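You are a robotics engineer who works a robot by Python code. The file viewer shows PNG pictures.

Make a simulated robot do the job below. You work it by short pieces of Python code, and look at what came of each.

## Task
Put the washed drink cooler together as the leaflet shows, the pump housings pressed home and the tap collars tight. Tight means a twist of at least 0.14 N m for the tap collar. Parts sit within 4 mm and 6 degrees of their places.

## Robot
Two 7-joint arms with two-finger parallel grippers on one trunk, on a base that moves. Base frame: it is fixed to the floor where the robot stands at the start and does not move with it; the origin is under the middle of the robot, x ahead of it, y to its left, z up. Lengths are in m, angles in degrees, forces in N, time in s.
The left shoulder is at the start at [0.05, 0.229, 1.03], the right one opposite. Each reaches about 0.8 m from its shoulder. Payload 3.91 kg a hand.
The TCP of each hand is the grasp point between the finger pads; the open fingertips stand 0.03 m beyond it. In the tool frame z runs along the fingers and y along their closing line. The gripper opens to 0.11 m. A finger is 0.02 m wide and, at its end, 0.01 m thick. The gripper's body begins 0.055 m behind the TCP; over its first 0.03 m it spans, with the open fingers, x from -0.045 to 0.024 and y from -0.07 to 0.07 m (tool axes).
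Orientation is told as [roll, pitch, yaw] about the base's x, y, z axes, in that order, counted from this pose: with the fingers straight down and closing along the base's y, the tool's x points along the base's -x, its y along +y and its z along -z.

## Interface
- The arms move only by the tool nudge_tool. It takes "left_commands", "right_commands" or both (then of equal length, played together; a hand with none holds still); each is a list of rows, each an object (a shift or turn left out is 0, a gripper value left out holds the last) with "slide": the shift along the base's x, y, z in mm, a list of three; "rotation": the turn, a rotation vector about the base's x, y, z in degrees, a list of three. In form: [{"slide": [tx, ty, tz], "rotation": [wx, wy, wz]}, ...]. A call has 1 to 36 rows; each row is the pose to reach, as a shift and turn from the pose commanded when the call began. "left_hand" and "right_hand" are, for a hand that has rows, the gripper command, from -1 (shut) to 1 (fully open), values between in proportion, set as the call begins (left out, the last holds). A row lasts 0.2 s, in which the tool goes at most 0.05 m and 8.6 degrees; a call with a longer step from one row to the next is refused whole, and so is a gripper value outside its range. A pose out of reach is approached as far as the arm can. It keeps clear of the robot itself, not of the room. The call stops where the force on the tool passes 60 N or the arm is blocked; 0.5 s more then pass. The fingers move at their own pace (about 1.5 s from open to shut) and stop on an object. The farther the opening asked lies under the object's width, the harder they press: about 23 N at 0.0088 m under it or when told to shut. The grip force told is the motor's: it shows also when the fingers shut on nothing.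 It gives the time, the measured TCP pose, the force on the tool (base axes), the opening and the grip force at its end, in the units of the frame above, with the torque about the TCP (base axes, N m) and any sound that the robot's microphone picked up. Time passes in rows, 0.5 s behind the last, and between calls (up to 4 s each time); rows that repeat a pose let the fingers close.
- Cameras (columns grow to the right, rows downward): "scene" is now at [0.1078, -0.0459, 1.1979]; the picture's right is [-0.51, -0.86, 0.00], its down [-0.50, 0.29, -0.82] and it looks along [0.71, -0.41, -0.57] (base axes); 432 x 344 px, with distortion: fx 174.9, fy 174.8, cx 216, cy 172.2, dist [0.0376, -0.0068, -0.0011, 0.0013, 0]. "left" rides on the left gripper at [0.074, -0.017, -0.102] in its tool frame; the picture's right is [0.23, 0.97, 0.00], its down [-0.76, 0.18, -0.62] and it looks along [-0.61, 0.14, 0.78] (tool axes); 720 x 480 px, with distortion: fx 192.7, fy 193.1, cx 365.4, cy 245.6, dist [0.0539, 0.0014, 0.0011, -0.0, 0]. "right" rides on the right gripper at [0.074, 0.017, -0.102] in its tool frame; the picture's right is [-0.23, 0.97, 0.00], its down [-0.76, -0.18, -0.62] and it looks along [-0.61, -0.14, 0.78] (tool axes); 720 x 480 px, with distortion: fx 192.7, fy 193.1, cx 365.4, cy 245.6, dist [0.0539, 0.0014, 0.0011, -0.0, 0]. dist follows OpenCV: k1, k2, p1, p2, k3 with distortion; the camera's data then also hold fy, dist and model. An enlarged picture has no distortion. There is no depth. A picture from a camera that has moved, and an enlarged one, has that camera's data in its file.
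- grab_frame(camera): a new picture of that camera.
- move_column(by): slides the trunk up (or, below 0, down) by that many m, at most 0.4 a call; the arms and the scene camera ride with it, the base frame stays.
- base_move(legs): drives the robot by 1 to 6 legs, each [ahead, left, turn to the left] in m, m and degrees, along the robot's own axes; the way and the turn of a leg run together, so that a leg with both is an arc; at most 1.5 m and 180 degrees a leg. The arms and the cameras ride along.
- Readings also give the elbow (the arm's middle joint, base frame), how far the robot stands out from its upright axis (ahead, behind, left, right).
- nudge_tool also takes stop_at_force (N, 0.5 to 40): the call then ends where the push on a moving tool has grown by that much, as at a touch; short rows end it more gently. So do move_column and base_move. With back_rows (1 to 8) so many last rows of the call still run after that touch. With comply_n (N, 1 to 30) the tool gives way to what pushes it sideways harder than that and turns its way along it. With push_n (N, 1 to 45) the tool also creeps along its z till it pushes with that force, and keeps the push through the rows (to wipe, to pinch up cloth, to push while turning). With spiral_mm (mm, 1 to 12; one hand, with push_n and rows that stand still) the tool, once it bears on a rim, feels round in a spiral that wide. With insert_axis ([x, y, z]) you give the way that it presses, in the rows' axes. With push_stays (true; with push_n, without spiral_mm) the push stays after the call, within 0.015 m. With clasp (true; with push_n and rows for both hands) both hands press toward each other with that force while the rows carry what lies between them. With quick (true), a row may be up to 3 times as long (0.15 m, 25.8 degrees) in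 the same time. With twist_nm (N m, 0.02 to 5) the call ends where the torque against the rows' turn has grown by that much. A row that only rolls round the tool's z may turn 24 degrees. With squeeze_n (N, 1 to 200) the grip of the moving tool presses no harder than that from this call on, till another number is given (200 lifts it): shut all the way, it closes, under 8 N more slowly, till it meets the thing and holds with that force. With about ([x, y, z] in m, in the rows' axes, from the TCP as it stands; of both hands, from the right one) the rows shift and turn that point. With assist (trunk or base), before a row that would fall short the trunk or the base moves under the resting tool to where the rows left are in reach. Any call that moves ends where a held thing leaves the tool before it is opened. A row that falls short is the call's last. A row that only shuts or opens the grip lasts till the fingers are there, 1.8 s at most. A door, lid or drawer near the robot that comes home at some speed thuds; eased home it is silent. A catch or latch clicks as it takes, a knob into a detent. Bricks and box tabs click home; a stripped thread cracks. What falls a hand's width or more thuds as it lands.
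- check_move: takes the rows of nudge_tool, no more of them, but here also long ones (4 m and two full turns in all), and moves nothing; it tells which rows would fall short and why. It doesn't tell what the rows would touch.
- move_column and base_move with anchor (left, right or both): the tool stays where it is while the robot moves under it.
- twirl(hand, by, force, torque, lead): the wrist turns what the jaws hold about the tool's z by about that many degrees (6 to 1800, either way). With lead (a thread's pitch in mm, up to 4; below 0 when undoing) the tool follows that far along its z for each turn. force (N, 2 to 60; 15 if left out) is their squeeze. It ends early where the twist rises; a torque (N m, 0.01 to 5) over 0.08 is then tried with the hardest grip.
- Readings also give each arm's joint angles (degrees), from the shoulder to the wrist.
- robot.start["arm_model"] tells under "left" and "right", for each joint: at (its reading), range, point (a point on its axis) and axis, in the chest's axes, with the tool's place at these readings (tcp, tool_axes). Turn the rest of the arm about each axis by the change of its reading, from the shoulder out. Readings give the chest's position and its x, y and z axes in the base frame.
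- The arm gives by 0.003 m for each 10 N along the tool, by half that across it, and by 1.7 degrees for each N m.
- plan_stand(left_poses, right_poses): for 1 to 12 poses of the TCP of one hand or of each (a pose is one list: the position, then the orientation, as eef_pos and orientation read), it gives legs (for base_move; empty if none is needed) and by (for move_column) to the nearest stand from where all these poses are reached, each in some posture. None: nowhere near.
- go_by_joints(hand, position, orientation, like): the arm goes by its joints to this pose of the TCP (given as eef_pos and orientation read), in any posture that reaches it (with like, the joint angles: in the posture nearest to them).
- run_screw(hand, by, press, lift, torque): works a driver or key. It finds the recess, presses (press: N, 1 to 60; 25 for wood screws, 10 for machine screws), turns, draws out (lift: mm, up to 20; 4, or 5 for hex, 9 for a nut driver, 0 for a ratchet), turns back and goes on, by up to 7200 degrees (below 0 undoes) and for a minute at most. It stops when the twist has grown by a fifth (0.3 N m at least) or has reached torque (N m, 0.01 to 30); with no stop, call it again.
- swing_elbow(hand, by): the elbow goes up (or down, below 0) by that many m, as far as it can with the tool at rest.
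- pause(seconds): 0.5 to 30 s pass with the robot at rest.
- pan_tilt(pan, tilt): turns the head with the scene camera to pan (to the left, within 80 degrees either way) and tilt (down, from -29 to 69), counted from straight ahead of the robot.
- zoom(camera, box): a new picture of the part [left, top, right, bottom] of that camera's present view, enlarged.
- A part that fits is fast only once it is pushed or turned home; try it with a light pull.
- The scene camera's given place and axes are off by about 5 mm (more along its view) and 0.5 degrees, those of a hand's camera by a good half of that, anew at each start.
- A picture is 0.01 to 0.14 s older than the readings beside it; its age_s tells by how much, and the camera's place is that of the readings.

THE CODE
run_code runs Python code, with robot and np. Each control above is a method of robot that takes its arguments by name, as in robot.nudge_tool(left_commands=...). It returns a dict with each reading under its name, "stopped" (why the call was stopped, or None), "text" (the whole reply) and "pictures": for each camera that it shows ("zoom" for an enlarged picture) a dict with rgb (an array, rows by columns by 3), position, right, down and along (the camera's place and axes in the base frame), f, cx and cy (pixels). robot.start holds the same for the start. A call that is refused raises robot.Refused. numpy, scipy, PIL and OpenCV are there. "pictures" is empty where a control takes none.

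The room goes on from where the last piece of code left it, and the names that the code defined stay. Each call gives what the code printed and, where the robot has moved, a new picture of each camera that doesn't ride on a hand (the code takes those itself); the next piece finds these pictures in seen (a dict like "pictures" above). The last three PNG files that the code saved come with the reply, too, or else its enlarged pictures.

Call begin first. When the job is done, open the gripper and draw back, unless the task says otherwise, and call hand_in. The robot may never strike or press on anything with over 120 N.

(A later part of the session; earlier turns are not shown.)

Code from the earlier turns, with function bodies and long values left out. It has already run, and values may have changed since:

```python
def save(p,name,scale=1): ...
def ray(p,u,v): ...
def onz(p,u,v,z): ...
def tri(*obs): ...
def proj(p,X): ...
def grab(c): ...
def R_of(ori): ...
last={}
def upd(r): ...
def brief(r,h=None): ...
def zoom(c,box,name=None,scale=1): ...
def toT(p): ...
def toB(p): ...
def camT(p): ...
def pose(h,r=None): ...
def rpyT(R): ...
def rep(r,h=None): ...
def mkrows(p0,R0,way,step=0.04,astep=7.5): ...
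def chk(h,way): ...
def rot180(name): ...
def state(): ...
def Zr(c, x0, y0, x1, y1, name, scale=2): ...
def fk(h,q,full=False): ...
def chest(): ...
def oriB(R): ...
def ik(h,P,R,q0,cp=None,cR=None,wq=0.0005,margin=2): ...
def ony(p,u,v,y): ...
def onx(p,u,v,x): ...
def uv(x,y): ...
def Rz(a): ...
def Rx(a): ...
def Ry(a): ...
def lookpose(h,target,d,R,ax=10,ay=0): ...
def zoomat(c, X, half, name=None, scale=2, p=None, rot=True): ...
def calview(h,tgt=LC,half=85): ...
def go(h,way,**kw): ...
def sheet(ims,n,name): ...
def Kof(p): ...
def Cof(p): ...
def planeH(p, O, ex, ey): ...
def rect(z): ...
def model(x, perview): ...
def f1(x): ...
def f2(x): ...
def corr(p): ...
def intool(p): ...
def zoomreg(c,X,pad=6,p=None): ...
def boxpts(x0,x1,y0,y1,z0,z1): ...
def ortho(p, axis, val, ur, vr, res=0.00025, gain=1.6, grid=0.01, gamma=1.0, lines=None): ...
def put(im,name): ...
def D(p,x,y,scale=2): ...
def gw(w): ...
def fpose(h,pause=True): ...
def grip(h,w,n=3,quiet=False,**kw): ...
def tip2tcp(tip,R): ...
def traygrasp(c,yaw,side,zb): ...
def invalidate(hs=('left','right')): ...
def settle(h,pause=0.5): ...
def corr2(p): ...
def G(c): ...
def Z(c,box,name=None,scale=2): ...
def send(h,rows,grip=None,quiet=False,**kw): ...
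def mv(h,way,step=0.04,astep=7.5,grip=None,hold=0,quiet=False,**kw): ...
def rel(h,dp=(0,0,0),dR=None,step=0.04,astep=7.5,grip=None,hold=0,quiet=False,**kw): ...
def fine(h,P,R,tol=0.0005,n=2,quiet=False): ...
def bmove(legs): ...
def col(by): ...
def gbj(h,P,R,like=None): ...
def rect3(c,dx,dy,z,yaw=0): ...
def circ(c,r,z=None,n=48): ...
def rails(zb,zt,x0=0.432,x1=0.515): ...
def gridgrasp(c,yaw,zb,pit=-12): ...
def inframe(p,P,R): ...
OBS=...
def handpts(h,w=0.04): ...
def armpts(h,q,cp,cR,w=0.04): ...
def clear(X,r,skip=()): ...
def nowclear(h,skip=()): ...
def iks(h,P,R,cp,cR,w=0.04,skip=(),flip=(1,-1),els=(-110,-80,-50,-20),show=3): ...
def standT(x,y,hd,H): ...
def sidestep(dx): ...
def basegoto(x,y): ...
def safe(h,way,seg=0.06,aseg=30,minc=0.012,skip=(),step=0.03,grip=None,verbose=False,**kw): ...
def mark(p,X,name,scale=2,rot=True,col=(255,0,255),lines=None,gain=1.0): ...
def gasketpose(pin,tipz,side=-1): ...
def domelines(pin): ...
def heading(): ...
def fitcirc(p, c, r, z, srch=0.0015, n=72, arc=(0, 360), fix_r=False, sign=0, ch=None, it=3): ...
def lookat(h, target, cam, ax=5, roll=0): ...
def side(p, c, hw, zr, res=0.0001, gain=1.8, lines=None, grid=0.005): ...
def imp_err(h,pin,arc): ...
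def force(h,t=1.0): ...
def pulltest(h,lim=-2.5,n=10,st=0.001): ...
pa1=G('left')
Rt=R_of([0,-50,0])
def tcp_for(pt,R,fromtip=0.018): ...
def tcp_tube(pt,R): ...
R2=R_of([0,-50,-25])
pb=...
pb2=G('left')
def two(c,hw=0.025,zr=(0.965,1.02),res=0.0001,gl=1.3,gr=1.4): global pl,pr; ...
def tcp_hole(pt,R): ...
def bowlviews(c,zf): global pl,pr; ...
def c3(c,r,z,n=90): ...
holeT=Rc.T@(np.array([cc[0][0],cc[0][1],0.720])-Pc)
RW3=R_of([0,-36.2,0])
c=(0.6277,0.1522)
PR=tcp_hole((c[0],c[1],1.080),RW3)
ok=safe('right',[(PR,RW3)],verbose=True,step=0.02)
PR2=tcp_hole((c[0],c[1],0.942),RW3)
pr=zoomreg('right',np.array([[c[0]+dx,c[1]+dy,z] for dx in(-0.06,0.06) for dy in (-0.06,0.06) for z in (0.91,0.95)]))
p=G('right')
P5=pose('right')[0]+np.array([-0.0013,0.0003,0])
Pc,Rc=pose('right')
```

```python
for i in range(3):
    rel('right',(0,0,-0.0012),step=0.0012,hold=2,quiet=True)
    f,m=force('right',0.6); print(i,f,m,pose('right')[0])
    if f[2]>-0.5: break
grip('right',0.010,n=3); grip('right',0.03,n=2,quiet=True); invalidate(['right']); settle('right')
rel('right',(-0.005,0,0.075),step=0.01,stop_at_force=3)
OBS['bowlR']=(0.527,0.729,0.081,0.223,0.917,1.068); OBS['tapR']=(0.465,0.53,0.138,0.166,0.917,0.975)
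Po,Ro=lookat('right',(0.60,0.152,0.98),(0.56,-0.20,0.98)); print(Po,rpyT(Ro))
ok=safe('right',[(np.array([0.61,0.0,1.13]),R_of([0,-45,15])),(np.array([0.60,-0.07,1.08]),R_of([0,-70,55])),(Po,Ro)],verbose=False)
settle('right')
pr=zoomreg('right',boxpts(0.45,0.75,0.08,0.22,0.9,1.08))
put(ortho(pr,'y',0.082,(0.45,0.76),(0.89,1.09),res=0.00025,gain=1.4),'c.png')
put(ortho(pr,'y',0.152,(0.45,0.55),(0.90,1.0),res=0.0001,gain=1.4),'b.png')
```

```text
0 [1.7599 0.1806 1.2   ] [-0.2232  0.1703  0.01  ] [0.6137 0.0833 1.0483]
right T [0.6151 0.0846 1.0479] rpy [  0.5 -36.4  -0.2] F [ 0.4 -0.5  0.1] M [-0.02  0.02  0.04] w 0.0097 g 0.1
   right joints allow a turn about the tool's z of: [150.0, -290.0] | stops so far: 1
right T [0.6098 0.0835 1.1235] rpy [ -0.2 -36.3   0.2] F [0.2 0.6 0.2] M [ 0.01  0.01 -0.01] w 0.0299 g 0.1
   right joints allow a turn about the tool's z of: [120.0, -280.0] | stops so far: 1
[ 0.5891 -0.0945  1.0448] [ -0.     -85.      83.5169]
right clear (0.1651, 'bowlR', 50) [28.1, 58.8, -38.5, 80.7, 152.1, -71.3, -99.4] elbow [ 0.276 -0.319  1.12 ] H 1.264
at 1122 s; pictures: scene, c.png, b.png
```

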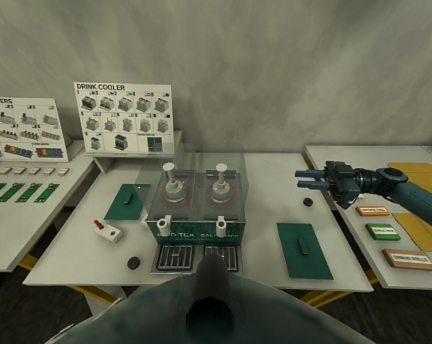

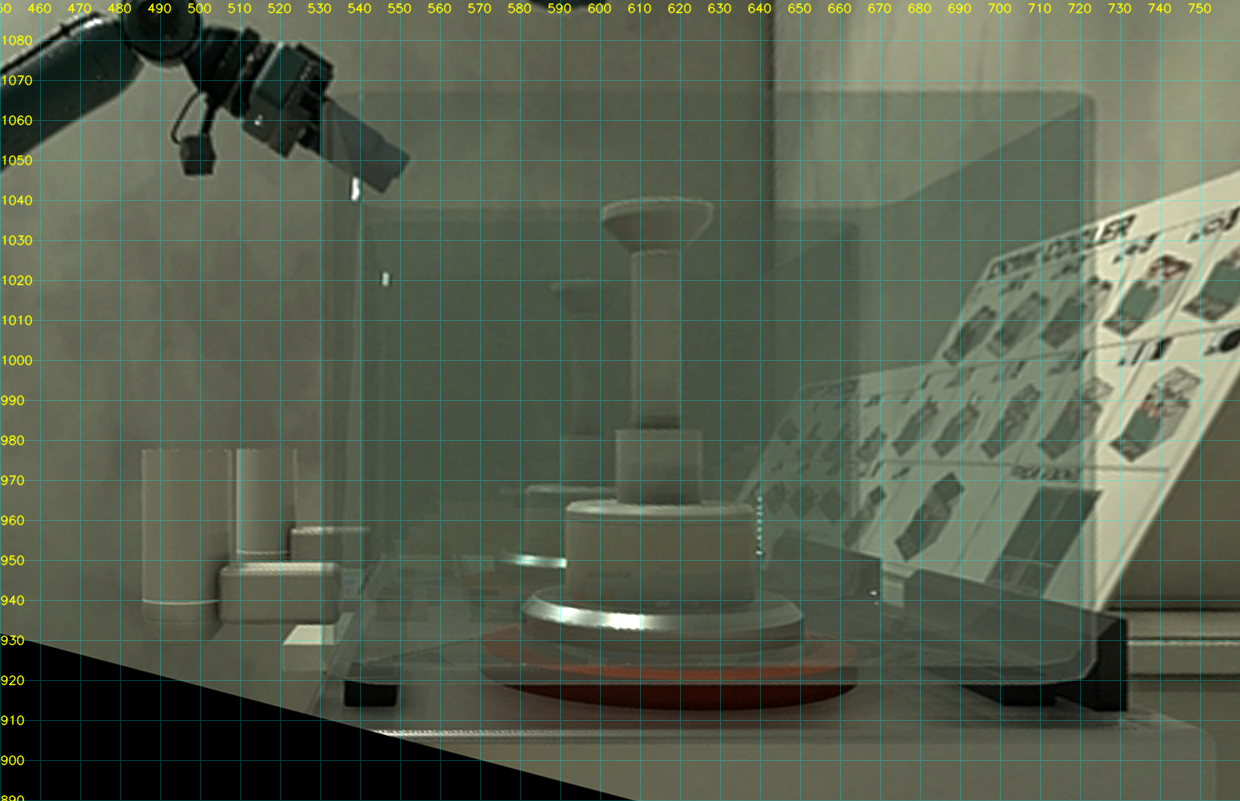

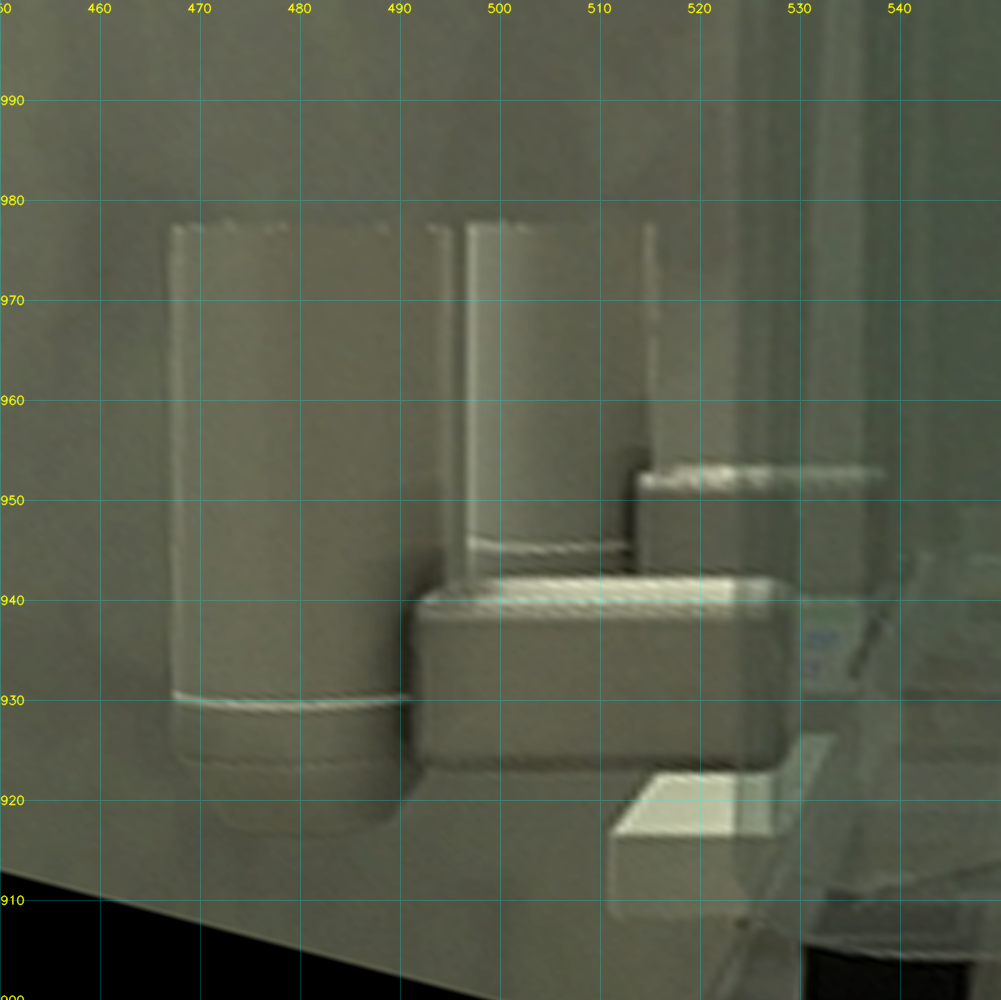

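```python
Po,Ro=lookat('right',(0.481,0.152,0.99),(0.52,-0.24,1.02))
ok=safe('right',[(Po,Ro)])
ok=safe('left',[(np.array([0.58,0.55,1.15]),R_of([0,-50,0]))])
basegoto(0.04,0.16); basegoto(0.04,0.24)
r=col(-0.05)
print(pose('right')[0],pose('left')[0])
Po,Ro=lookat('right',(0.481,0.152,0.99),(0.44,-0.10,1.01))
ok=safe('right',[(Po,Ro)],verbose=True)
settle('right'); p=G('right'); mark(p,None,'a.png',gain=1.2)
```

```text
right clear (0.1965, 'bowlR', 47) [22.4, 66.7, -30.2, 87.5, 150.0, -84.8, -95.9] elbow [ 0.25  -0.347  1.147] H 1.263
left clear (0.1495, 'bowlL', 47) [-43.7, 87.8, 46.6, 126.9, 57.9, -53.6, 44.5] elbow [0.178 0.704 1.254] H 1.263
base [0.0405 0.1611 1.2639] heading 1.0 None
  took 1.5
base [0.0401 0.24   1.262 ] heading 1.1 None
  took 1.7
chest [0.0388 0.2407 1.2124] None
[ 0.4418 -0.0447  1.0268] [0.4946 0.6292 1.1009]
[ 0.458 -0.019  1.046] (0.1037, 'bowlR', 47) [19.2, 66.7, -25.0, 95.0, 148.6, -72.9, -89.3] [ 0.162 -0.269  1.096]
[0.475 0.009 1.066] (0.0741, 'bowlR', 47) [19.1, 67.3, -24.2, 102.5, 146.8, -59.7, -83.0] [ 0.156 -0.267  1.096]
right clear (0.0741, 'bowlR', 47) [19.1, 67.3, -24.2, 102.5, 146.8, -59.7, -83.0] elbow [ 0.156 -0.267  1.096] H 1.214
at 1135 s; pictures: scene, a.png
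```

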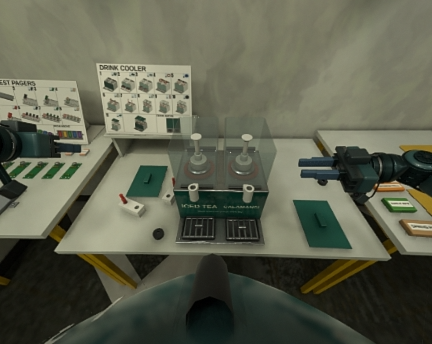

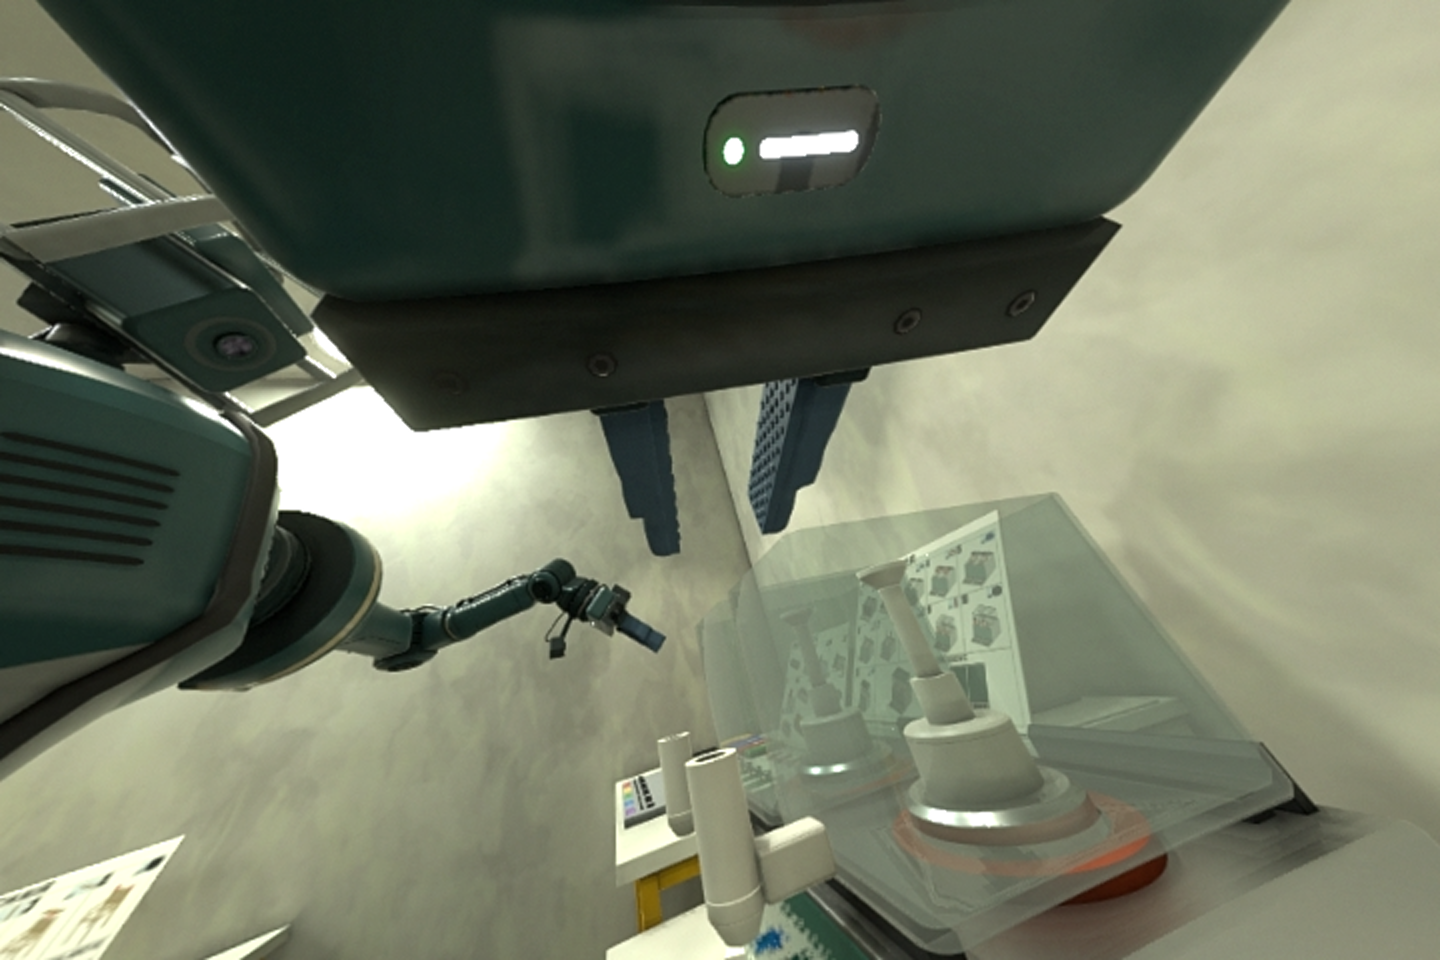

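```python
cA=(0.5794,0.6245)
Pg=tcp_for((cA[0],cA[1],0.8045),Rt,0.012)
pre=Pg+np.array([-0.04,0,0.006])
ok=safe('left',[(pre+[0,0,0.1],Rt),(pre,Rt)],grip=gw(0.035))
if ok:
    settle('left'); fine('left',pre,Rt)
    p=G('left')
    put(side(p,cA,0.025,(0.75,0.82),res=0.0001,gain=1.2),'a.png')
    put(side(pb,cA,0.025,(0.75,0.82),res=0.0001,gain=1.2),'b.png')
```

```text
left T [0.5275 0.6258 0.8792] rpy [  0.1 -50.1  -0. ] F [ 0.9 -0.8  0.7] M [0.   0.   0.03] w 0.0347 g 0.0
   left hand out of reach, approached as far as the arm can: row 2 (row 2: joint 1 at its end (1 is at the shoulder); short by 0.007 m and 0.0 degrees) | left joints allow a turn about the tool's z of: [340.0, -10.0] | stops so far: 1
at 1140 s; pictures: scene
```

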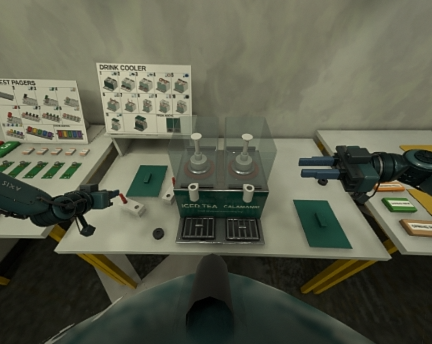

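```python
print(last['left_joint angles'],last['left_elbow'])
ok=safe('left',[(np.array([0.50,0.63,1.08]),Rt)],verbose=True)
print(last['left_joint angles'])
cp,cR=chest()
q=ik('left',np.array([0.50,0.63,1.08]),Rt,[30,70,-42,120,35,-55,55]); print(q)
```

```text
[-66.2, 140.7, 0.9, 107.2, -25.2, -40.3, 162.3] [0.7064, 0.2131, 1.2908]
[0.521 0.626 0.93 ] (0.1239, 'pistA', 50) [-53.5, 133.2, 0.1, 114.6, -18.0, -34.5, 148.1] [0.263 0.699 1.322]
[0.514 0.627 0.98 ] (0.1707, 'pistA', 47) [-40.2, 130.8, -4.6, 119.7, -10.3, -29.5, 139.1] [0.226 0.706 1.356]
[0.507 0.629 1.03 ] (0.1946, 'bowlL', 0) [-27.2, 134.4, -11.0, 123.9, -5.3, -24.4, 137.6] [0.194 0.698 1.396]
[0.5  0.63 1.08] (0.2091, 'bowlL', 0) [-15.6, 138.6, -15.5, 126.3, 2.3, -17.6, 133.4] [0.16  0.682 1.425]
left clear (0.2091, 'bowlL', 0) [-15.6, 138.6, -15.5, 126.3, 2.3, -17.6, 133.4] elbow [0.16  0.682 1.425] H 1.212
[-15.6, 138.6, -15.5, 126.3, 2.3, -17.6, 133.4]
(array([ 34.9582,  91.2758, -37.5419, 125.6894,  54.4278, -48.2728,  48.2647]), np.float64(8.755734503810931e-07), np.float64(0.00035529993482894467))
at 1144 s; pictures: scene
```

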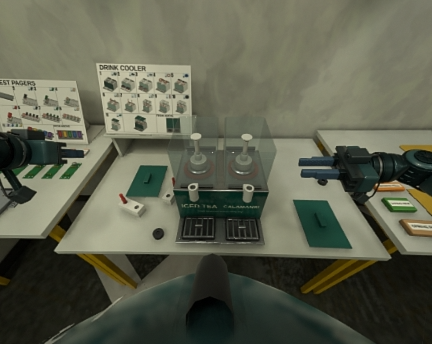

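```python
r=robot.swing_elbow(hand='left',by=-0.30); rep(r,'left'); invalidate(['left']); settle('left')
print(last['left_joint angles'])
ok=safe('left',[(pre+[0,0,0.1],Rt),(pre,Rt)],grip=gw(0.035),verbose=True)
if ok:
    settle('left'); fine('left',pre,Rt)
    p=G('left')
    put(side(p,cA,0.025,(0.75,0.82),res=0.0001,gain=1.2),'a.png')
    put(side(pb,cA,0.025,(0.75,0.82),res=0.0001,gain=1.2),'b.png')
```

```text
left T [0.4984 0.6274 1.0793] rpy [ -0.  -50.1  -0. ] F [-0.2  0.4  0. ] M [ 0.04 -0.03 -0.03] w 0.0347 g 0.0
   left hand out of reach, approached as far as the arm can: row 1 | stops so far: 1
[19.7, 92.9, -22.5, 126.3, 54.9, -47.4, 49.4]
[0.508 0.627 1.027] (0.1966, 'bowlL', 0) [16.2, 86.5, -26.1, 123.6, 44.5, -45.5, 51.6] [0.104 0.778 1.184]
[0.517 0.626 0.975] (0.1637, 'pistA', 47) [13.0, 79.2, -29.1, 119.1, 35.2, -43.1, 52.2] [0.111 0.774 1.146]
[0.526 0.624 0.922] (0.1125, 'pistA', 47) [11.1, 71.7, -31.5, 112.9, 28.1, -40.4, 51.1] [0.116 0.764 1.106]
[0.526 0.624 0.872] (0.0701, 'pistA', 47) [8.4, 65.5, -32.8, 107.0, 21.3, -36.5, 51.2] [0.115 0.747 1.072]
[0.526 0.624 0.822] (0.0423, 'pistA', 47) [6.4, 59.2, -33.7, 99.6, 15.5, -31.7, 50.6] [0.116 0.733 1.043]
left clear (0.0423, 'pistA', 47) [6.4, 59.2, -33.7, 99.6, 15.5, -31.7, 50.6] elbow [0.116 0.733 1.043] H 1.207
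left at [0.5256 0.6243 0.8225] [  0.  -50.1  -0.1] err mm [ 0.   0.2 -0.4]
view heading 5.5 left dir [-0.1  1. ]
view heading 38.5 left dir [-0.62  0.78]
at 1153 s; pictures: scene, a.png, b.png
```

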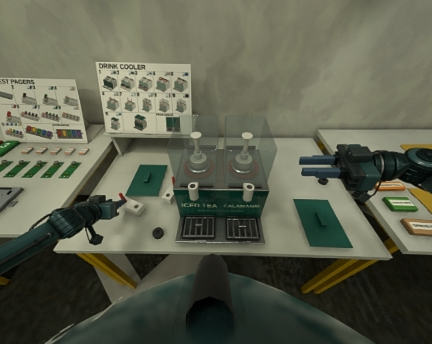

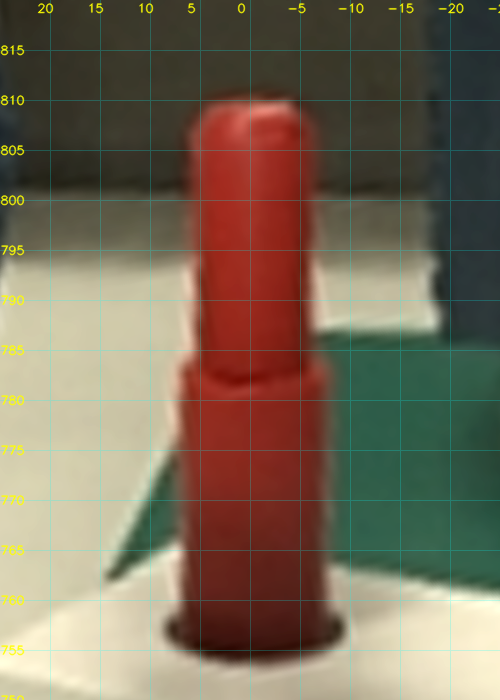

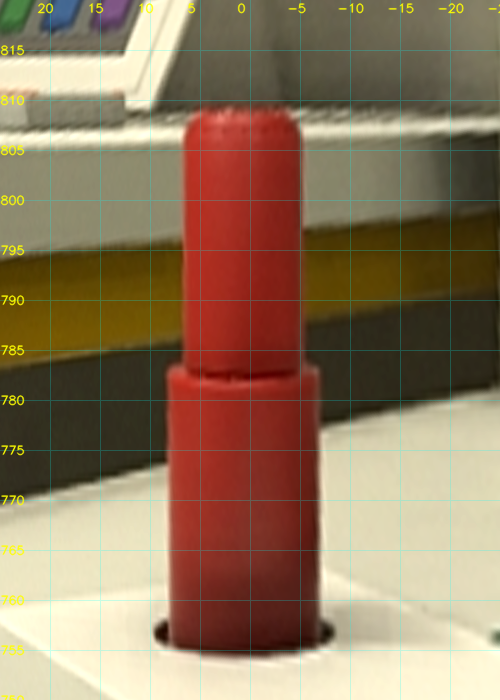

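```python
cA=(0.5781,0.6240)
Pg=tcp_for((cA[0],cA[1],0.8040),Rt,0.012)
mv('left',(Pg,Rt),step=0.008,stop_at_force=4)
settle('left'); fine('left',Pg,Rt)
grip('left',0.017,n=2,quiet=True); r=grip('left',0,n=3)
mv('left',(Pg+np.array([0,0,0.05]),Rt),step=0.004,stop_at_force=4)
settle('left'); print(pose('left')[0],Pg)
p=G('left'); put(side(p,cA,0.03,(0.745,0.87),res=0.00013,gain=1.2),'a.png')
```

```text
left T [0.5642 0.6257 0.8147] rpy [ -0.2 -49.9  -0. ] F [ 0.3  0.3 -0.7] M [ 0.05  0.02 -0.04] w 0.0347 g 0.1
   left joints allow a turn about the tool's z of: [310.0, -210.0] | stops so far: 1
left at [0.564  0.6239 0.8159] [ -0.  -50.1  -0. ] err mm [ 0.3  0.1 -0.3]
left T [0.5636 0.6232 0.8153] rpy [ -0.  -50.1  -0. ] F [ 0.1  0.2 -0.4] M [0.   0.   0.02] w 0.0105 g 23.5
   left joints allow a turn about the tool's z of: [310.0, -210.0] | stops so far: 1
left T [0.5637 0.6248 0.8654] rpy [ -0.1 -50.1  -0. ] F [0.3 0.3 0.3] M [ 0.01  0.01 -0.05] w 0.0105 g 23.2
   left joints allow a turn about the tool's z of: [290.0, -210.0] | stops so far: 1
[0.5639 0.625  0.8652] [0.5643 0.624  0.8156]
view heading 6.9 left dir [-0.12  0.99]
at 1163 s; pictures: scene, a.png
```

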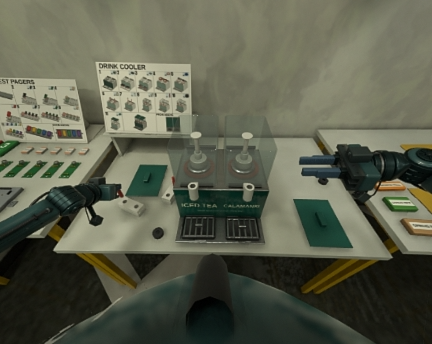

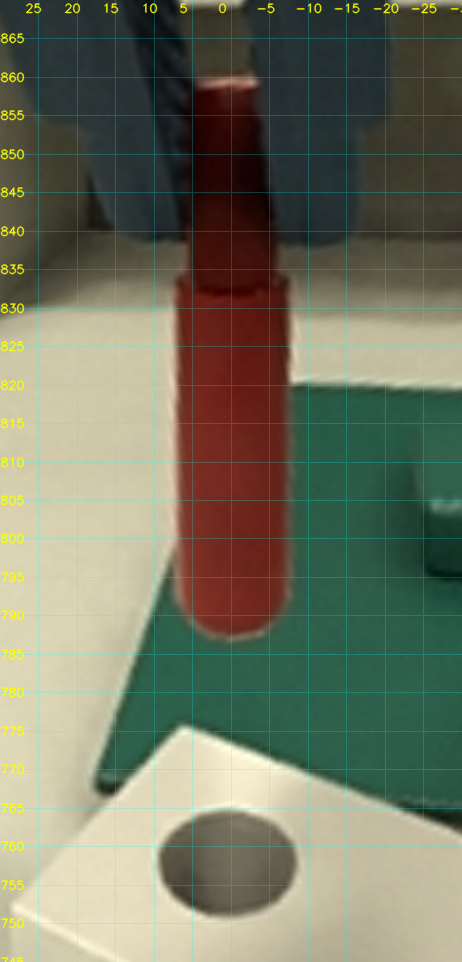

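```python
del OBS['pistA']
Pc,Rc=pose('left'); tubeL=Rc.T@(np.array([0.5778,0.6242,0.790])-Pc); print(tubeL)
cT=(0.481,0.1525)
P2=tcp_tube((cT[0],cT[1],0.987),R2)
ok=safe('left',[(np.array([0.52,0.60,1.06]),Rt),(np.array([0.46,0.46,1.09]),R_of([0,-50,-10])),(np.array([0.455,0.25,1.09]),R2),(P2+[0,0,0.02],R2),(P2,R2)],verbose=True)
if ok:
    settle('left'); fine('left',P2,R2); settle('right')
    two(cT,zr=(0.96,1.06))
```

```text
[ 0.0487 -0.0008  0.0589]
[0.553 0.618 0.914] (0.1449, 'tubeA', 50) [19.0, 65.8, -36.3, 107.2, 29.5, -42.1, 46.4] [0.143 0.751 1.082]
[0.542 0.612 0.963] (0.1753, 'bowlL', 0) [20.5, 70.7, -33.8, 114.6, 34.0, -47.4, 47.6] [0.134 0.763 1.108]
[0.531 0.606 1.011] (0.17, 'bowlL', 0) [23.4, 75.0, -31.1, 120.5, 40.0, -52.6, 47.8] [0.131 0.766 1.132]
[0.52 0.6  1.06] (0.1738, 'bowlL', 0) [28.0, 77.9, -28.0, 124.6, 47.2, -58.6, 46.8] [0.13  0.771 1.147]
[0.5   0.553 1.07 ] (0.142, 'bowlL', 0) [31.0, 73.7, -28.5, 131.8, 45.9, -66.6, 48.7] [0.142 0.764 1.133]
[0.48  0.507 1.08 ] (0.1111, 'bowlL', 47) [35.1, 67.3, -30.5, 137.7, 44.1, -75.2, 50.1] [0.171 0.751 1.113]
[0.46 0.46 1.09] (0.0884, 'bowlL', 47) [40.6, 59.9, -35.0, 142.8, 42.0, -84.2, 52.5] [0.2   0.735 1.096]
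[0.459 0.408 1.09 ] (0.0695, 'bowlL', 47) [45.8, 48.6, -41.7, 142.8, 37.5, -91.9, 52.9] [0.244 0.701 1.069]
[0.458 0.355 1.09 ] (0.0609, 'bowlL', 50) [49.8, 38.3, -47.9, 140.3, 33.7, -96.1, 52.8] [0.284 0.657 1.055]
[0.456 0.302 1.09 ] (0.0616, 'bowlL', 50) [53.4, 29.1, -54.1, 136.7, 30.4, -98.4, 53.7] [0.314 0.614 1.054]
[0.455 0.25  1.09 ] (0.0616, 'bowlL', 50) [55.7, 19.8, -58.5, 131.4, 27.5, -99.1, 53.8] [0.336 0.564 1.05 ]
[0.462 0.205 1.086] (0.0545, 'bowlR', 50) [57.1, 12.0, -62.4, 124.6, 23.5, -99.2, 55.1] [0.345 0.522 1.05 ]
[0.469 0.159 1.082] (0.0478, 'bowlR', 50) [59.6, 4.5, -65.8, 116.4, 21.4, -98.0, 56.8] [0.356 0.483 1.054]
[0.469 0.159 1.062] (0.0449, 'bowlR', 50) [57.5, 5.7, -67.7, 116.2, 19.1, -95.6, 57.2] [0.349 0.485 1.045]
left clear (0.0449, 'bowlR', 50) [57.5, 5.7, -67.7, 116.2, 19.1, -95.6, 57.2] elbow [0.349 0.485 1.045] H 1.207
left at [0.4687 0.1594 1.0622] [  0.4 -50.  -25.1] err mm [ 0.1 -0.4  0.1]
view heading -18.7 left dir [0.32 0.95]
view heading 79.3 left dir [-0.98  0.18]
at 1178 s; pictures: scene, a.png, b.png
```

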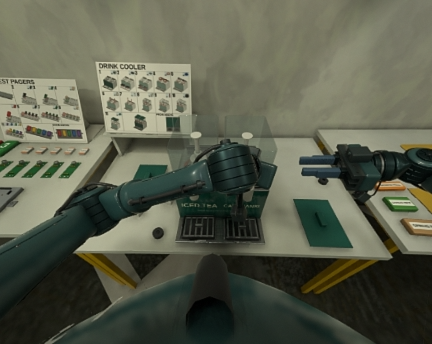

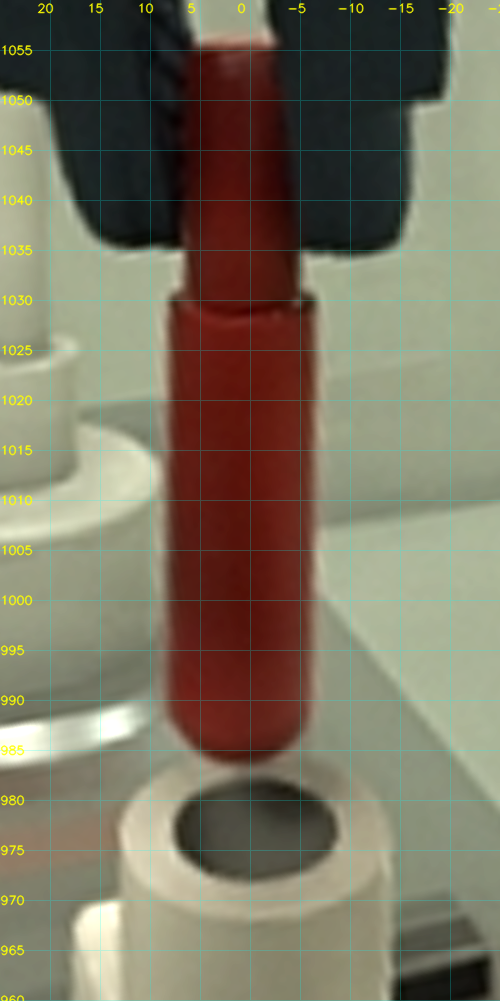

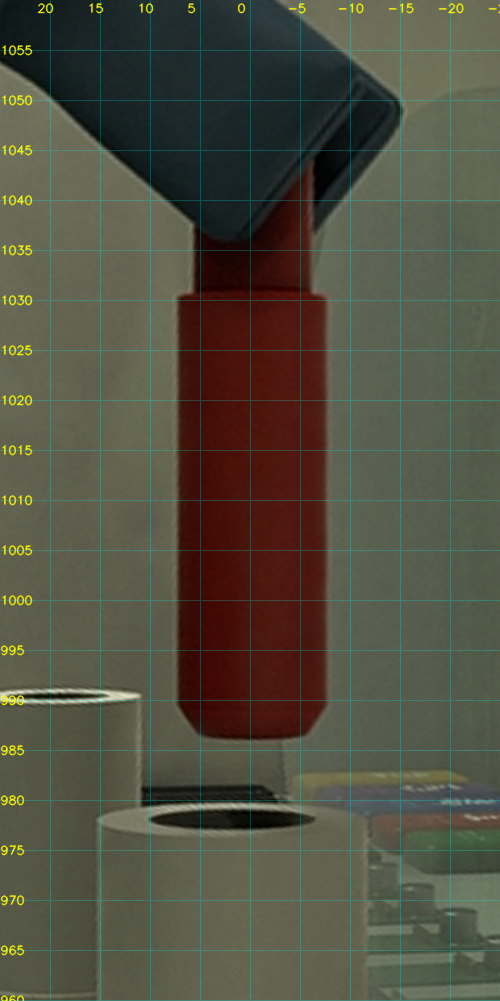

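```python
P3=pose('left')[0]+np.array([-0.0022,-0.0010,-0.006])
mv('left',(P3,R2),step=0.003,quiet=True); settle('left'); fine('left',P3,R2,tol=0.0004)
two(cT,zr=(0.965,1.01))
```

```text
left at [0.4652 0.159  1.0551] [ -0.3 -50.2 -24.6] err mm [ 0.2 -0.2  0.1]
view heading -17.7 left dir [0.3  0.95]
view heading 79.3 left dir [-0.98  0.18]
at 1182 s; pictures: scene, a.png, b.png
```

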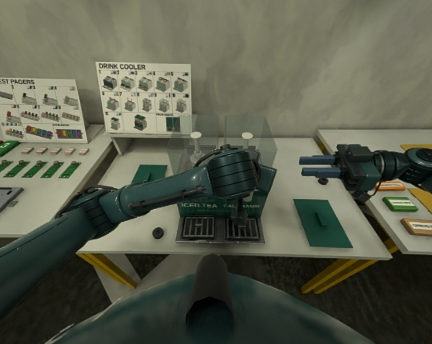

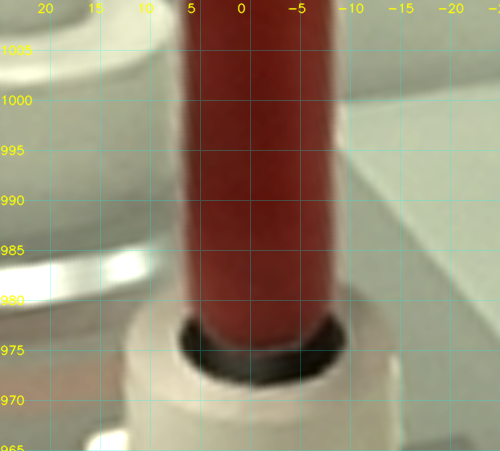

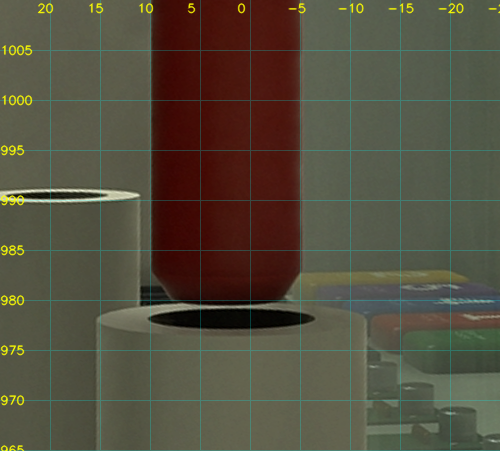

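```python
P4=pose('left')[0]+np.array([0.0005,-0.0003,0])
r=mv('left',[(P4+[0,0,-0.001],R2),(P4+[0,0,-0.0485],R2)],step=0.0015,stop_at_force=2.8)
settle('left'); print(pose('left')[0], P4)
two(cT,zr=(0.94,1.03))
```

```text
left T [0.4651 0.1588 1.0062] rpy [  0.4 -50.1 -25.1] F [-0.   0.6  1.3] M [ 0.   -0.01  0.  ] w 0.0105 g 23.1
STOPPED stopped in row 34 (left hand): the force on the tool changed by as much as was asked; the commanded pose now lies on the row's line, as far along as the tool got
   left joints allow a turn about the tool's z of: [270.0, -90.0] | stops so far: 1 | stopped in row 34 (left hand): the force on the tool changed by as much as was asked; the commanded pose now lies on the row's line, as far along as the tool got
[0.4651 0.1588 1.0062] [0.4655 0.1591 1.0546]
view heading -17.4 left dir [0.3  0.95]
view heading 79.3 left dir [-0.98  0.18]
at 1190 s; pictures: scene, a.png, b.png
```

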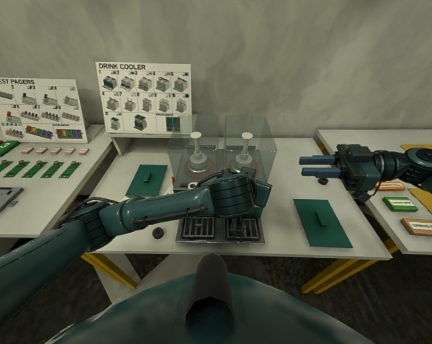

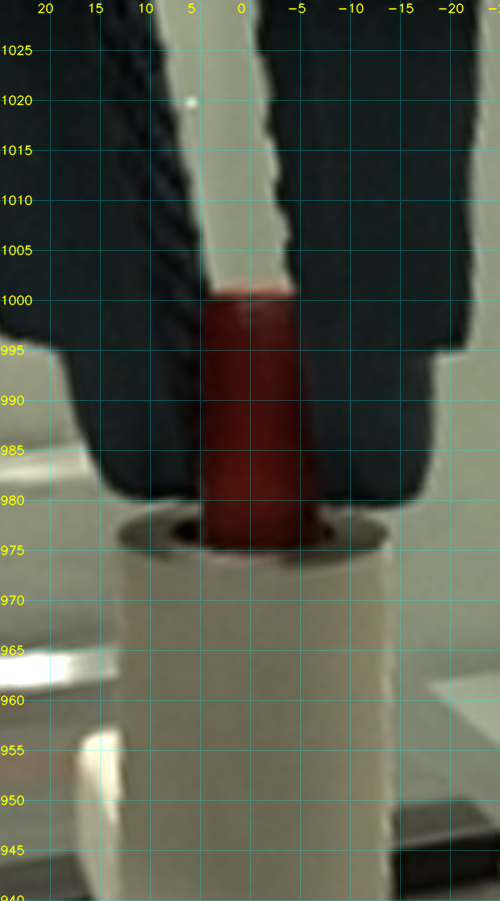

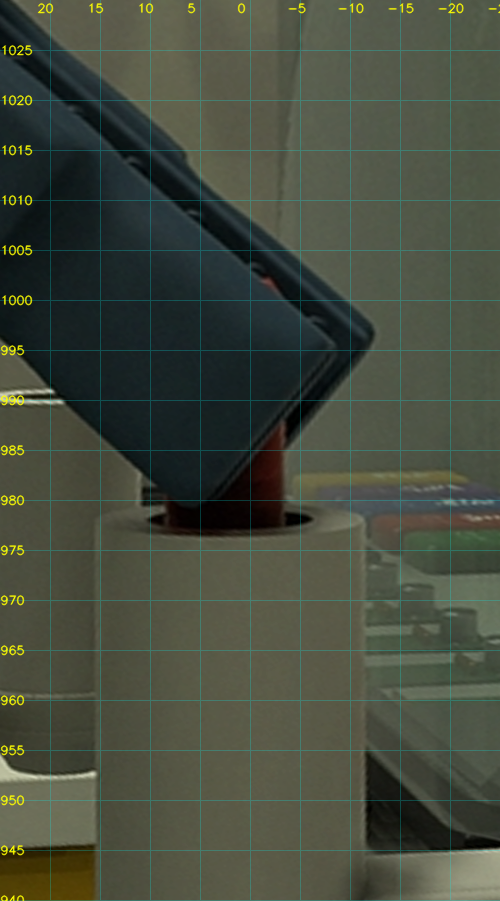

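```python
grip('left',0.035,n=3); invalidate(['left']); settle('left')
d=np.array([np.cos(np.radians(-25)),np.sin(np.radians(-25)),0])
rel('left',-0.02*d+np.array([0,0,0.04]),step=0.01,stop_at_force=3)
settle('left')
OBS['tapR']=(0.465,0.53,0.138,0.166,0.917,1.003)
two(cT,zr=(0.94,1.03))
```

```text
left T [0.4656 0.1588 1.0063] rpy [  0.2 -49.5 -24.9] F [ 0.2 -0.3 -0.4] M [-0.02 -0.01  0.01] w 0.0345 g 0.1
   left joints allow a turn about the tool's z of: [270.0, -90.0] | stops so far: 1
left T [0.4473 0.167  1.0483] rpy [  0.1 -49.5 -24.9] F [-0.4  0.1 -0.1] M [ 0.02 -0.06 -0.02] w 0.0345 g 0.1
   left joints allow a turn about the tool's z of: [320.0, -90.0] | stops so far: 1
view heading -18.7 left dir [0.32 0.95]
view heading 79.3 left dir [-0.98  0.18]
at 1194 s; pictures: scene, a.png, b.png
```

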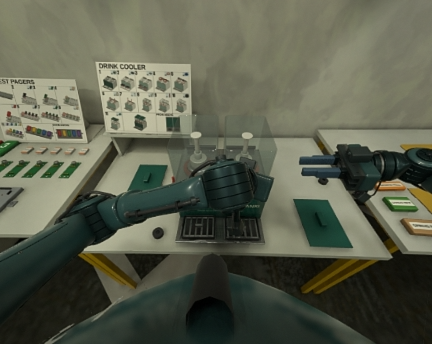

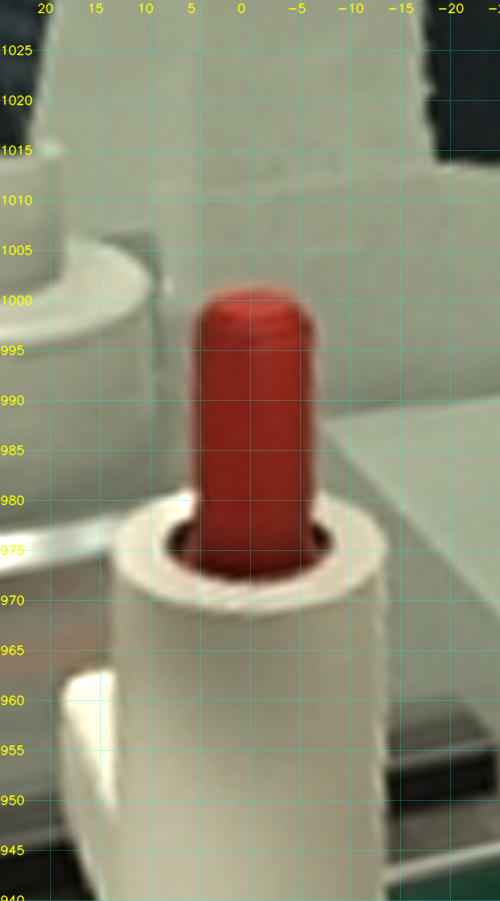

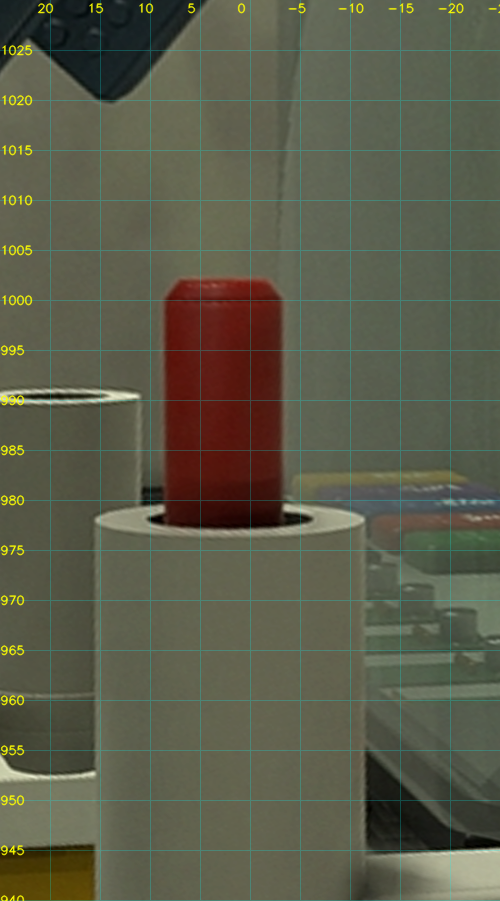

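```python
cB=(0.6722,0.4375); RB2=R_of([0,-50,-45]); dB2=np.array([0.7071,-0.7071,0])
Pg=tcp_for((cB[0],cB[1],0.8040),RB2,0.012)
pre=Pg-0.04*dB2+np.array([0,0,0.006])
ok=safe('left',[(np.array([0.45,0.25,1.08]),R2),(np.array([0.47,0.45,1.06]),R_of([0,-50,-15])),(np.array([0.58,0.52,0.98]),RB2),(pre,RB2)],verbose=True)
if ok:
    settle('left'); fine('left',pre,RB2)
    p=G('left')
    put(side(p,cB,0.025,(0.75,0.82),res=0.0001,gain=1.4),'a.png')
    put(side(pa1,cB,0.025,(0.75,0.82),res=0.0001,gain=1.4),'b.png')
    put(side(pb2,cB,0.025,(0.75,0.82),res=0.0001,gain=1.4),'c.png')
```

```text
[0.449 0.209 1.064] (0.062, 'tapR', 47) [54.0, 13.5, -64.9, 127.5, 20.0, -98.6, 55.5] [0.336 0.531 1.034]
[0.45 0.25 1.08] (0.061, 'bowlL', 50) [54.0, 20.7, -59.5, 133.0, 25.8, -98.3, 53.7] [0.33  0.57  1.041]
[0.455 0.3   1.075] (0.0562, 'bowlL', 50) [50.6, 29.8, -55.2, 137.2, 27.5, -95.3, 52.3] [0.304 0.618 1.04 ]
[0.46 0.35 1.07] (0.0515, 'bowlL', 50) [47.7, 40.3, -49.9, 139.9, 31.9, -90.1, 51.1] [0.274 0.663 1.052]
[0.465 0.4   1.065] (0.0603, 'bowlL', 50) [43.0, 50.1, -44.5, 141.0, 35.0, -83.8, 50.0] [0.233 0.706 1.061]
[0.47 0.45 1.06] (0.0682, 'bowlL', 47) [38.2, 61.7, -39.8, 140.4, 39.2, -73.9, 49.2] [0.192 0.74  1.092]
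[0.507 0.473 1.033] (0.0647, 'bowlL', 47) [35.9, 66.6, -39.9, 128.8, 50.2, -55.4, 31.1] [0.174 0.751 1.108]
[0.543 0.497 1.007] (0.0832, 'bowlL', 47) [37.9, 65.9, -42.8, 114.2, 68.6, -45.3, 4.1] [0.177 0.75  1.104]
[0.58 0.52 0.98] (0.1099, 'bowlL', 47) [40.3, 60.5, -43.4, 97.1, 89.6, -47.0, -27.9] [0.196 0.734 1.089]
[0.598 0.505 0.927] (0.0883, 'cooler', 47) [38.5, 53.6, -45.6, 89.7, 86.6, -43.5, -32.1] [0.213 0.711 1.062]
[0.616 0.49  0.874] (0.0723, 'cooler', 47) [37.2, 46.3, -47.0, 80.6, 85.9, -40.4, -38.4] [0.227 0.687 1.037]
[0.634 0.476 0.822] (0.0417, 'pistB', 50) [37.0, 37.4, -47.2, 67.8, 87.8, -38.0, -48.4] [0.246 0.651 1.014]
left clear (0.0417, 'pistB', 50) [37.0, 37.4, -47.2, 67.8, 87.8, -38.0, -48.4] elbow [0.246 0.651 1.014] H 1.206
left at [0.6343 0.4756 0.8216] [  0.3 -49.8 -44.9] err mm [-0.1 -0.1 -0. ]
view heading -39.3 left dir [0.63 0.77]
view heading -20.3 left dir [0.35 0.94]
view heading -14.3 left dir [0.25 0.97]
at 1208 s; pictures: scene, a.png, b.png, c.png
```

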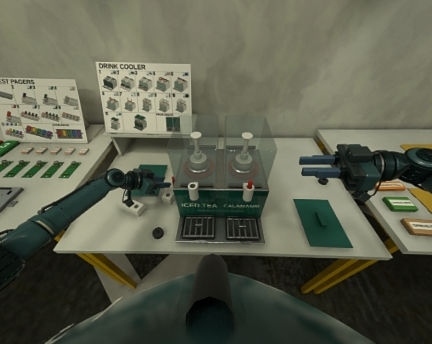

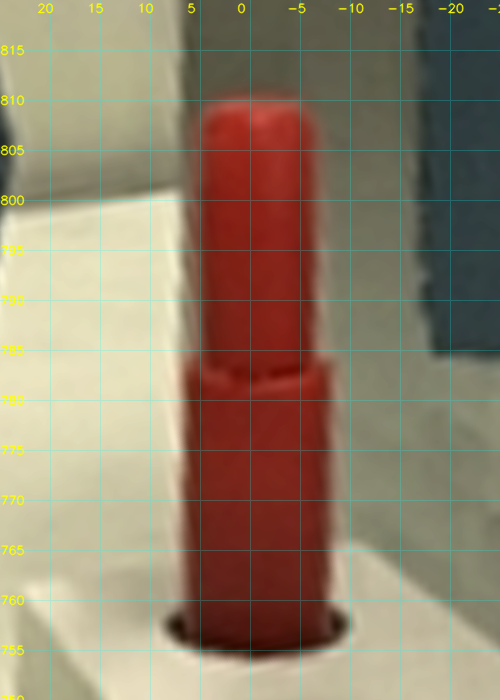

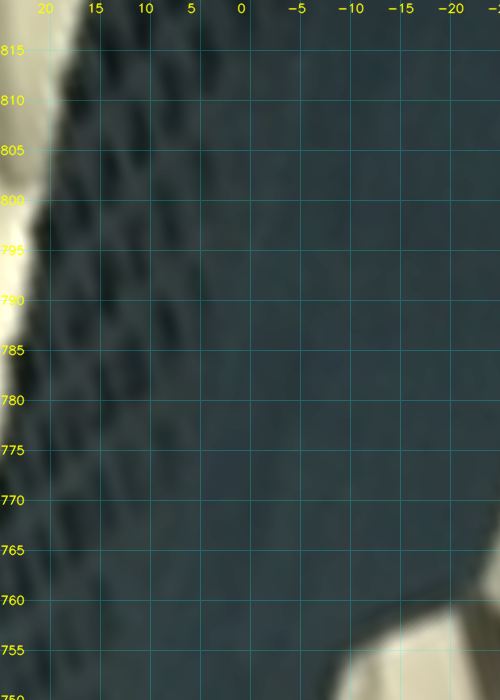

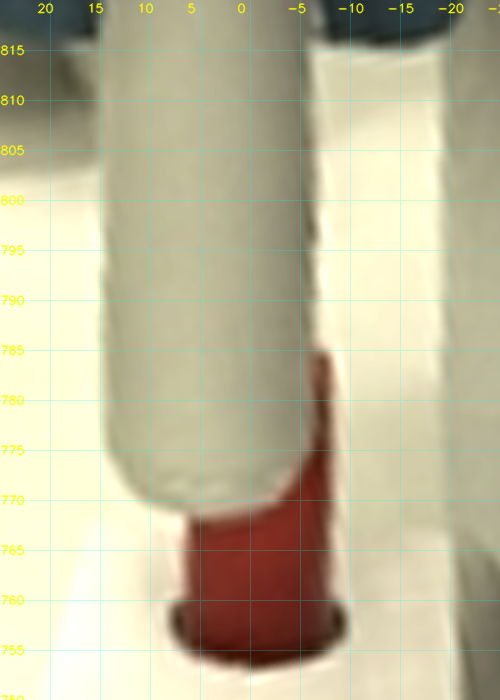

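```python
cB=(0.6720,0.4367)
Pg=tcp_for((cB[0],cB[1],0.8042),RB2,0.012)
mv('left',(Pg,RB2),step=0.008,stop_at_force=4)
settle('left'); fine('left',Pg,RB2)
grip('left',0.017,n=2,quiet=True); r=grip('left',0,n=3)
mv('left',(Pg+np.array([0,0,0.05]),RB2),step=0.004,stop_at_force=4)
settle('left'); print(pose('left')[0],Pg)
p=G('left'); put(side(p,cB,0.03,(0.745,0.87),res=0.00013,gain=1.2),'c.png')
del OBS['pistB']
cT=(0.4795,0.3125)
P2=tcp_tube((cT[0],cT[1],0.987),R2)
if last['left_gripper_width']>0.009:
    ok=safe('left',[(np.array([0.62,0.48,0.93]),RB2),(np.array([0.53,0.50,1.07]),R_of([0,-50,-30])),(np.array([0.465,0.43,1.09]),R2),(P2+[0,0,0.025],R2),(P2,R2)],verbose=True)
    if ok:
        settle('left'); fine('left',P2,R2); settle('right')
        two(cT,zr=(0.96,1.06))
```

```text
left T [0.6622 0.4459 0.8152] rpy [  0.2 -49.9 -45.4] F [-0.5  0.7 -0.3] M [-0.02  0.01  0.  ] w 0.0345 g 0.0
   left joints allow a turn about the tool's z of: [120.0, -220.0] | stops so far: 1
left at [0.6621 0.4463 0.816 ] [  0.1 -49.9 -45.3] err mm [ 0.2  0.1 -0.2]
left T [0.6621 0.446  0.8153] rpy [  0.2 -49.9 -45.4] F [-0.4  0.3  0.2] M [-0.02  0.03  0.02] w 0.0105 g 22.6
   left joints allow a turn about the tool's z of: [120.0, -220.0] | stops so far: 1
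left T [0.6625 0.4462 0.8655] rpy [ -0.2 -50.2 -44.9] F [-0.3 -0.1  0.5] M [-0.02  0.01  0.05] w 0.0105 g 22.7
   left joints allow a turn about the tool's z of: [130.0, -210.0] | stops so far: 1
[0.6626 0.4464 0.8655] [0.6622 0.4465 0.8158]
view heading -38.2 left dir [0.62 0.79]
[0.641 0.463 0.898] (0.0542, 'cooler', 47) [43.5, 42.0, -49.4, 77.9, 81.9, -42.7, -33.2] [0.256 0.669 1.042]
[0.62 0.48 0.93] (0.0721, 'cooler', 47) [42.4, 48.4, -47.6, 86.4, 82.1, -44.6, -28.7] [0.237 0.696 1.058]
[0.59  0.487 0.977] (0.0761, 'bowlL', 0) [42.7, 57.0, -47.5, 100.6, 74.8, -44.9, -10.6] [0.216 0.727 1.084]
[0.56  0.493 1.023] (0.0804, 'bowlL', 0) [42.8, 63.6, -44.5, 112.1, 69.1, -48.2, 4.4] [0.194 0.746 1.108]
[0.53 0.5  1.07] (0.0953, 'bowlL', 47) [44.2, 69.7, -40.7, 121.4, 67.5, -53.4, 16.2] [0.172 0.76  1.129]
[0.498 0.465 1.08 ] (0.0723, 'bowlL', 47) [44.5, 68.5, -40.5, 131.5, 58.8, -59.9, 30.2] [0.18  0.755 1.127]
[0.465 0.43  1.09 ] (0.0733, 'bowlL', 47) [46.9, 63.3, -41.5, 140.1, 51.6, -70.9, 42.1] [0.201 0.745 1.118]
[0.466 0.375 1.089] (0.0527, 'bowlL', 50) [51.6, 49.0, -47.8, 139.3, 43.1, -82.1, 47.1] [0.258 0.696 1.085]
[0.467 0.319 1.087] (0.0502, 'bowlL', 50) [56.2, 36.7, -54.9, 136.2, 36.4, -89.3, 51.8] [0.304 0.648 1.071]
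[0.467 0.319 1.062] (0.0456, 'bowlL', 50) [52.4, 38.0, -57.0, 136.0, 32.1, -85.8, 51.6] [0.289 0.652 1.063]
left clear (0.0456, 'bowlL', 50) [52.4, 38.0, -57.0, 136.0, 32.1, -85.8, 51.6] elbow [0.289 0.652 1.063] H 1.208
left at [0.4676 0.3187 1.0623] [ -0.2 -49.7 -24.7] err mm [-0.3  0.4 -0.1]
view heading -18.1 left dir [0.31 0.95]
view heading 83.7 left dir [-0.99  0.11]
at 1228 s; pictures: scene, c.png, a.png, b.png
```

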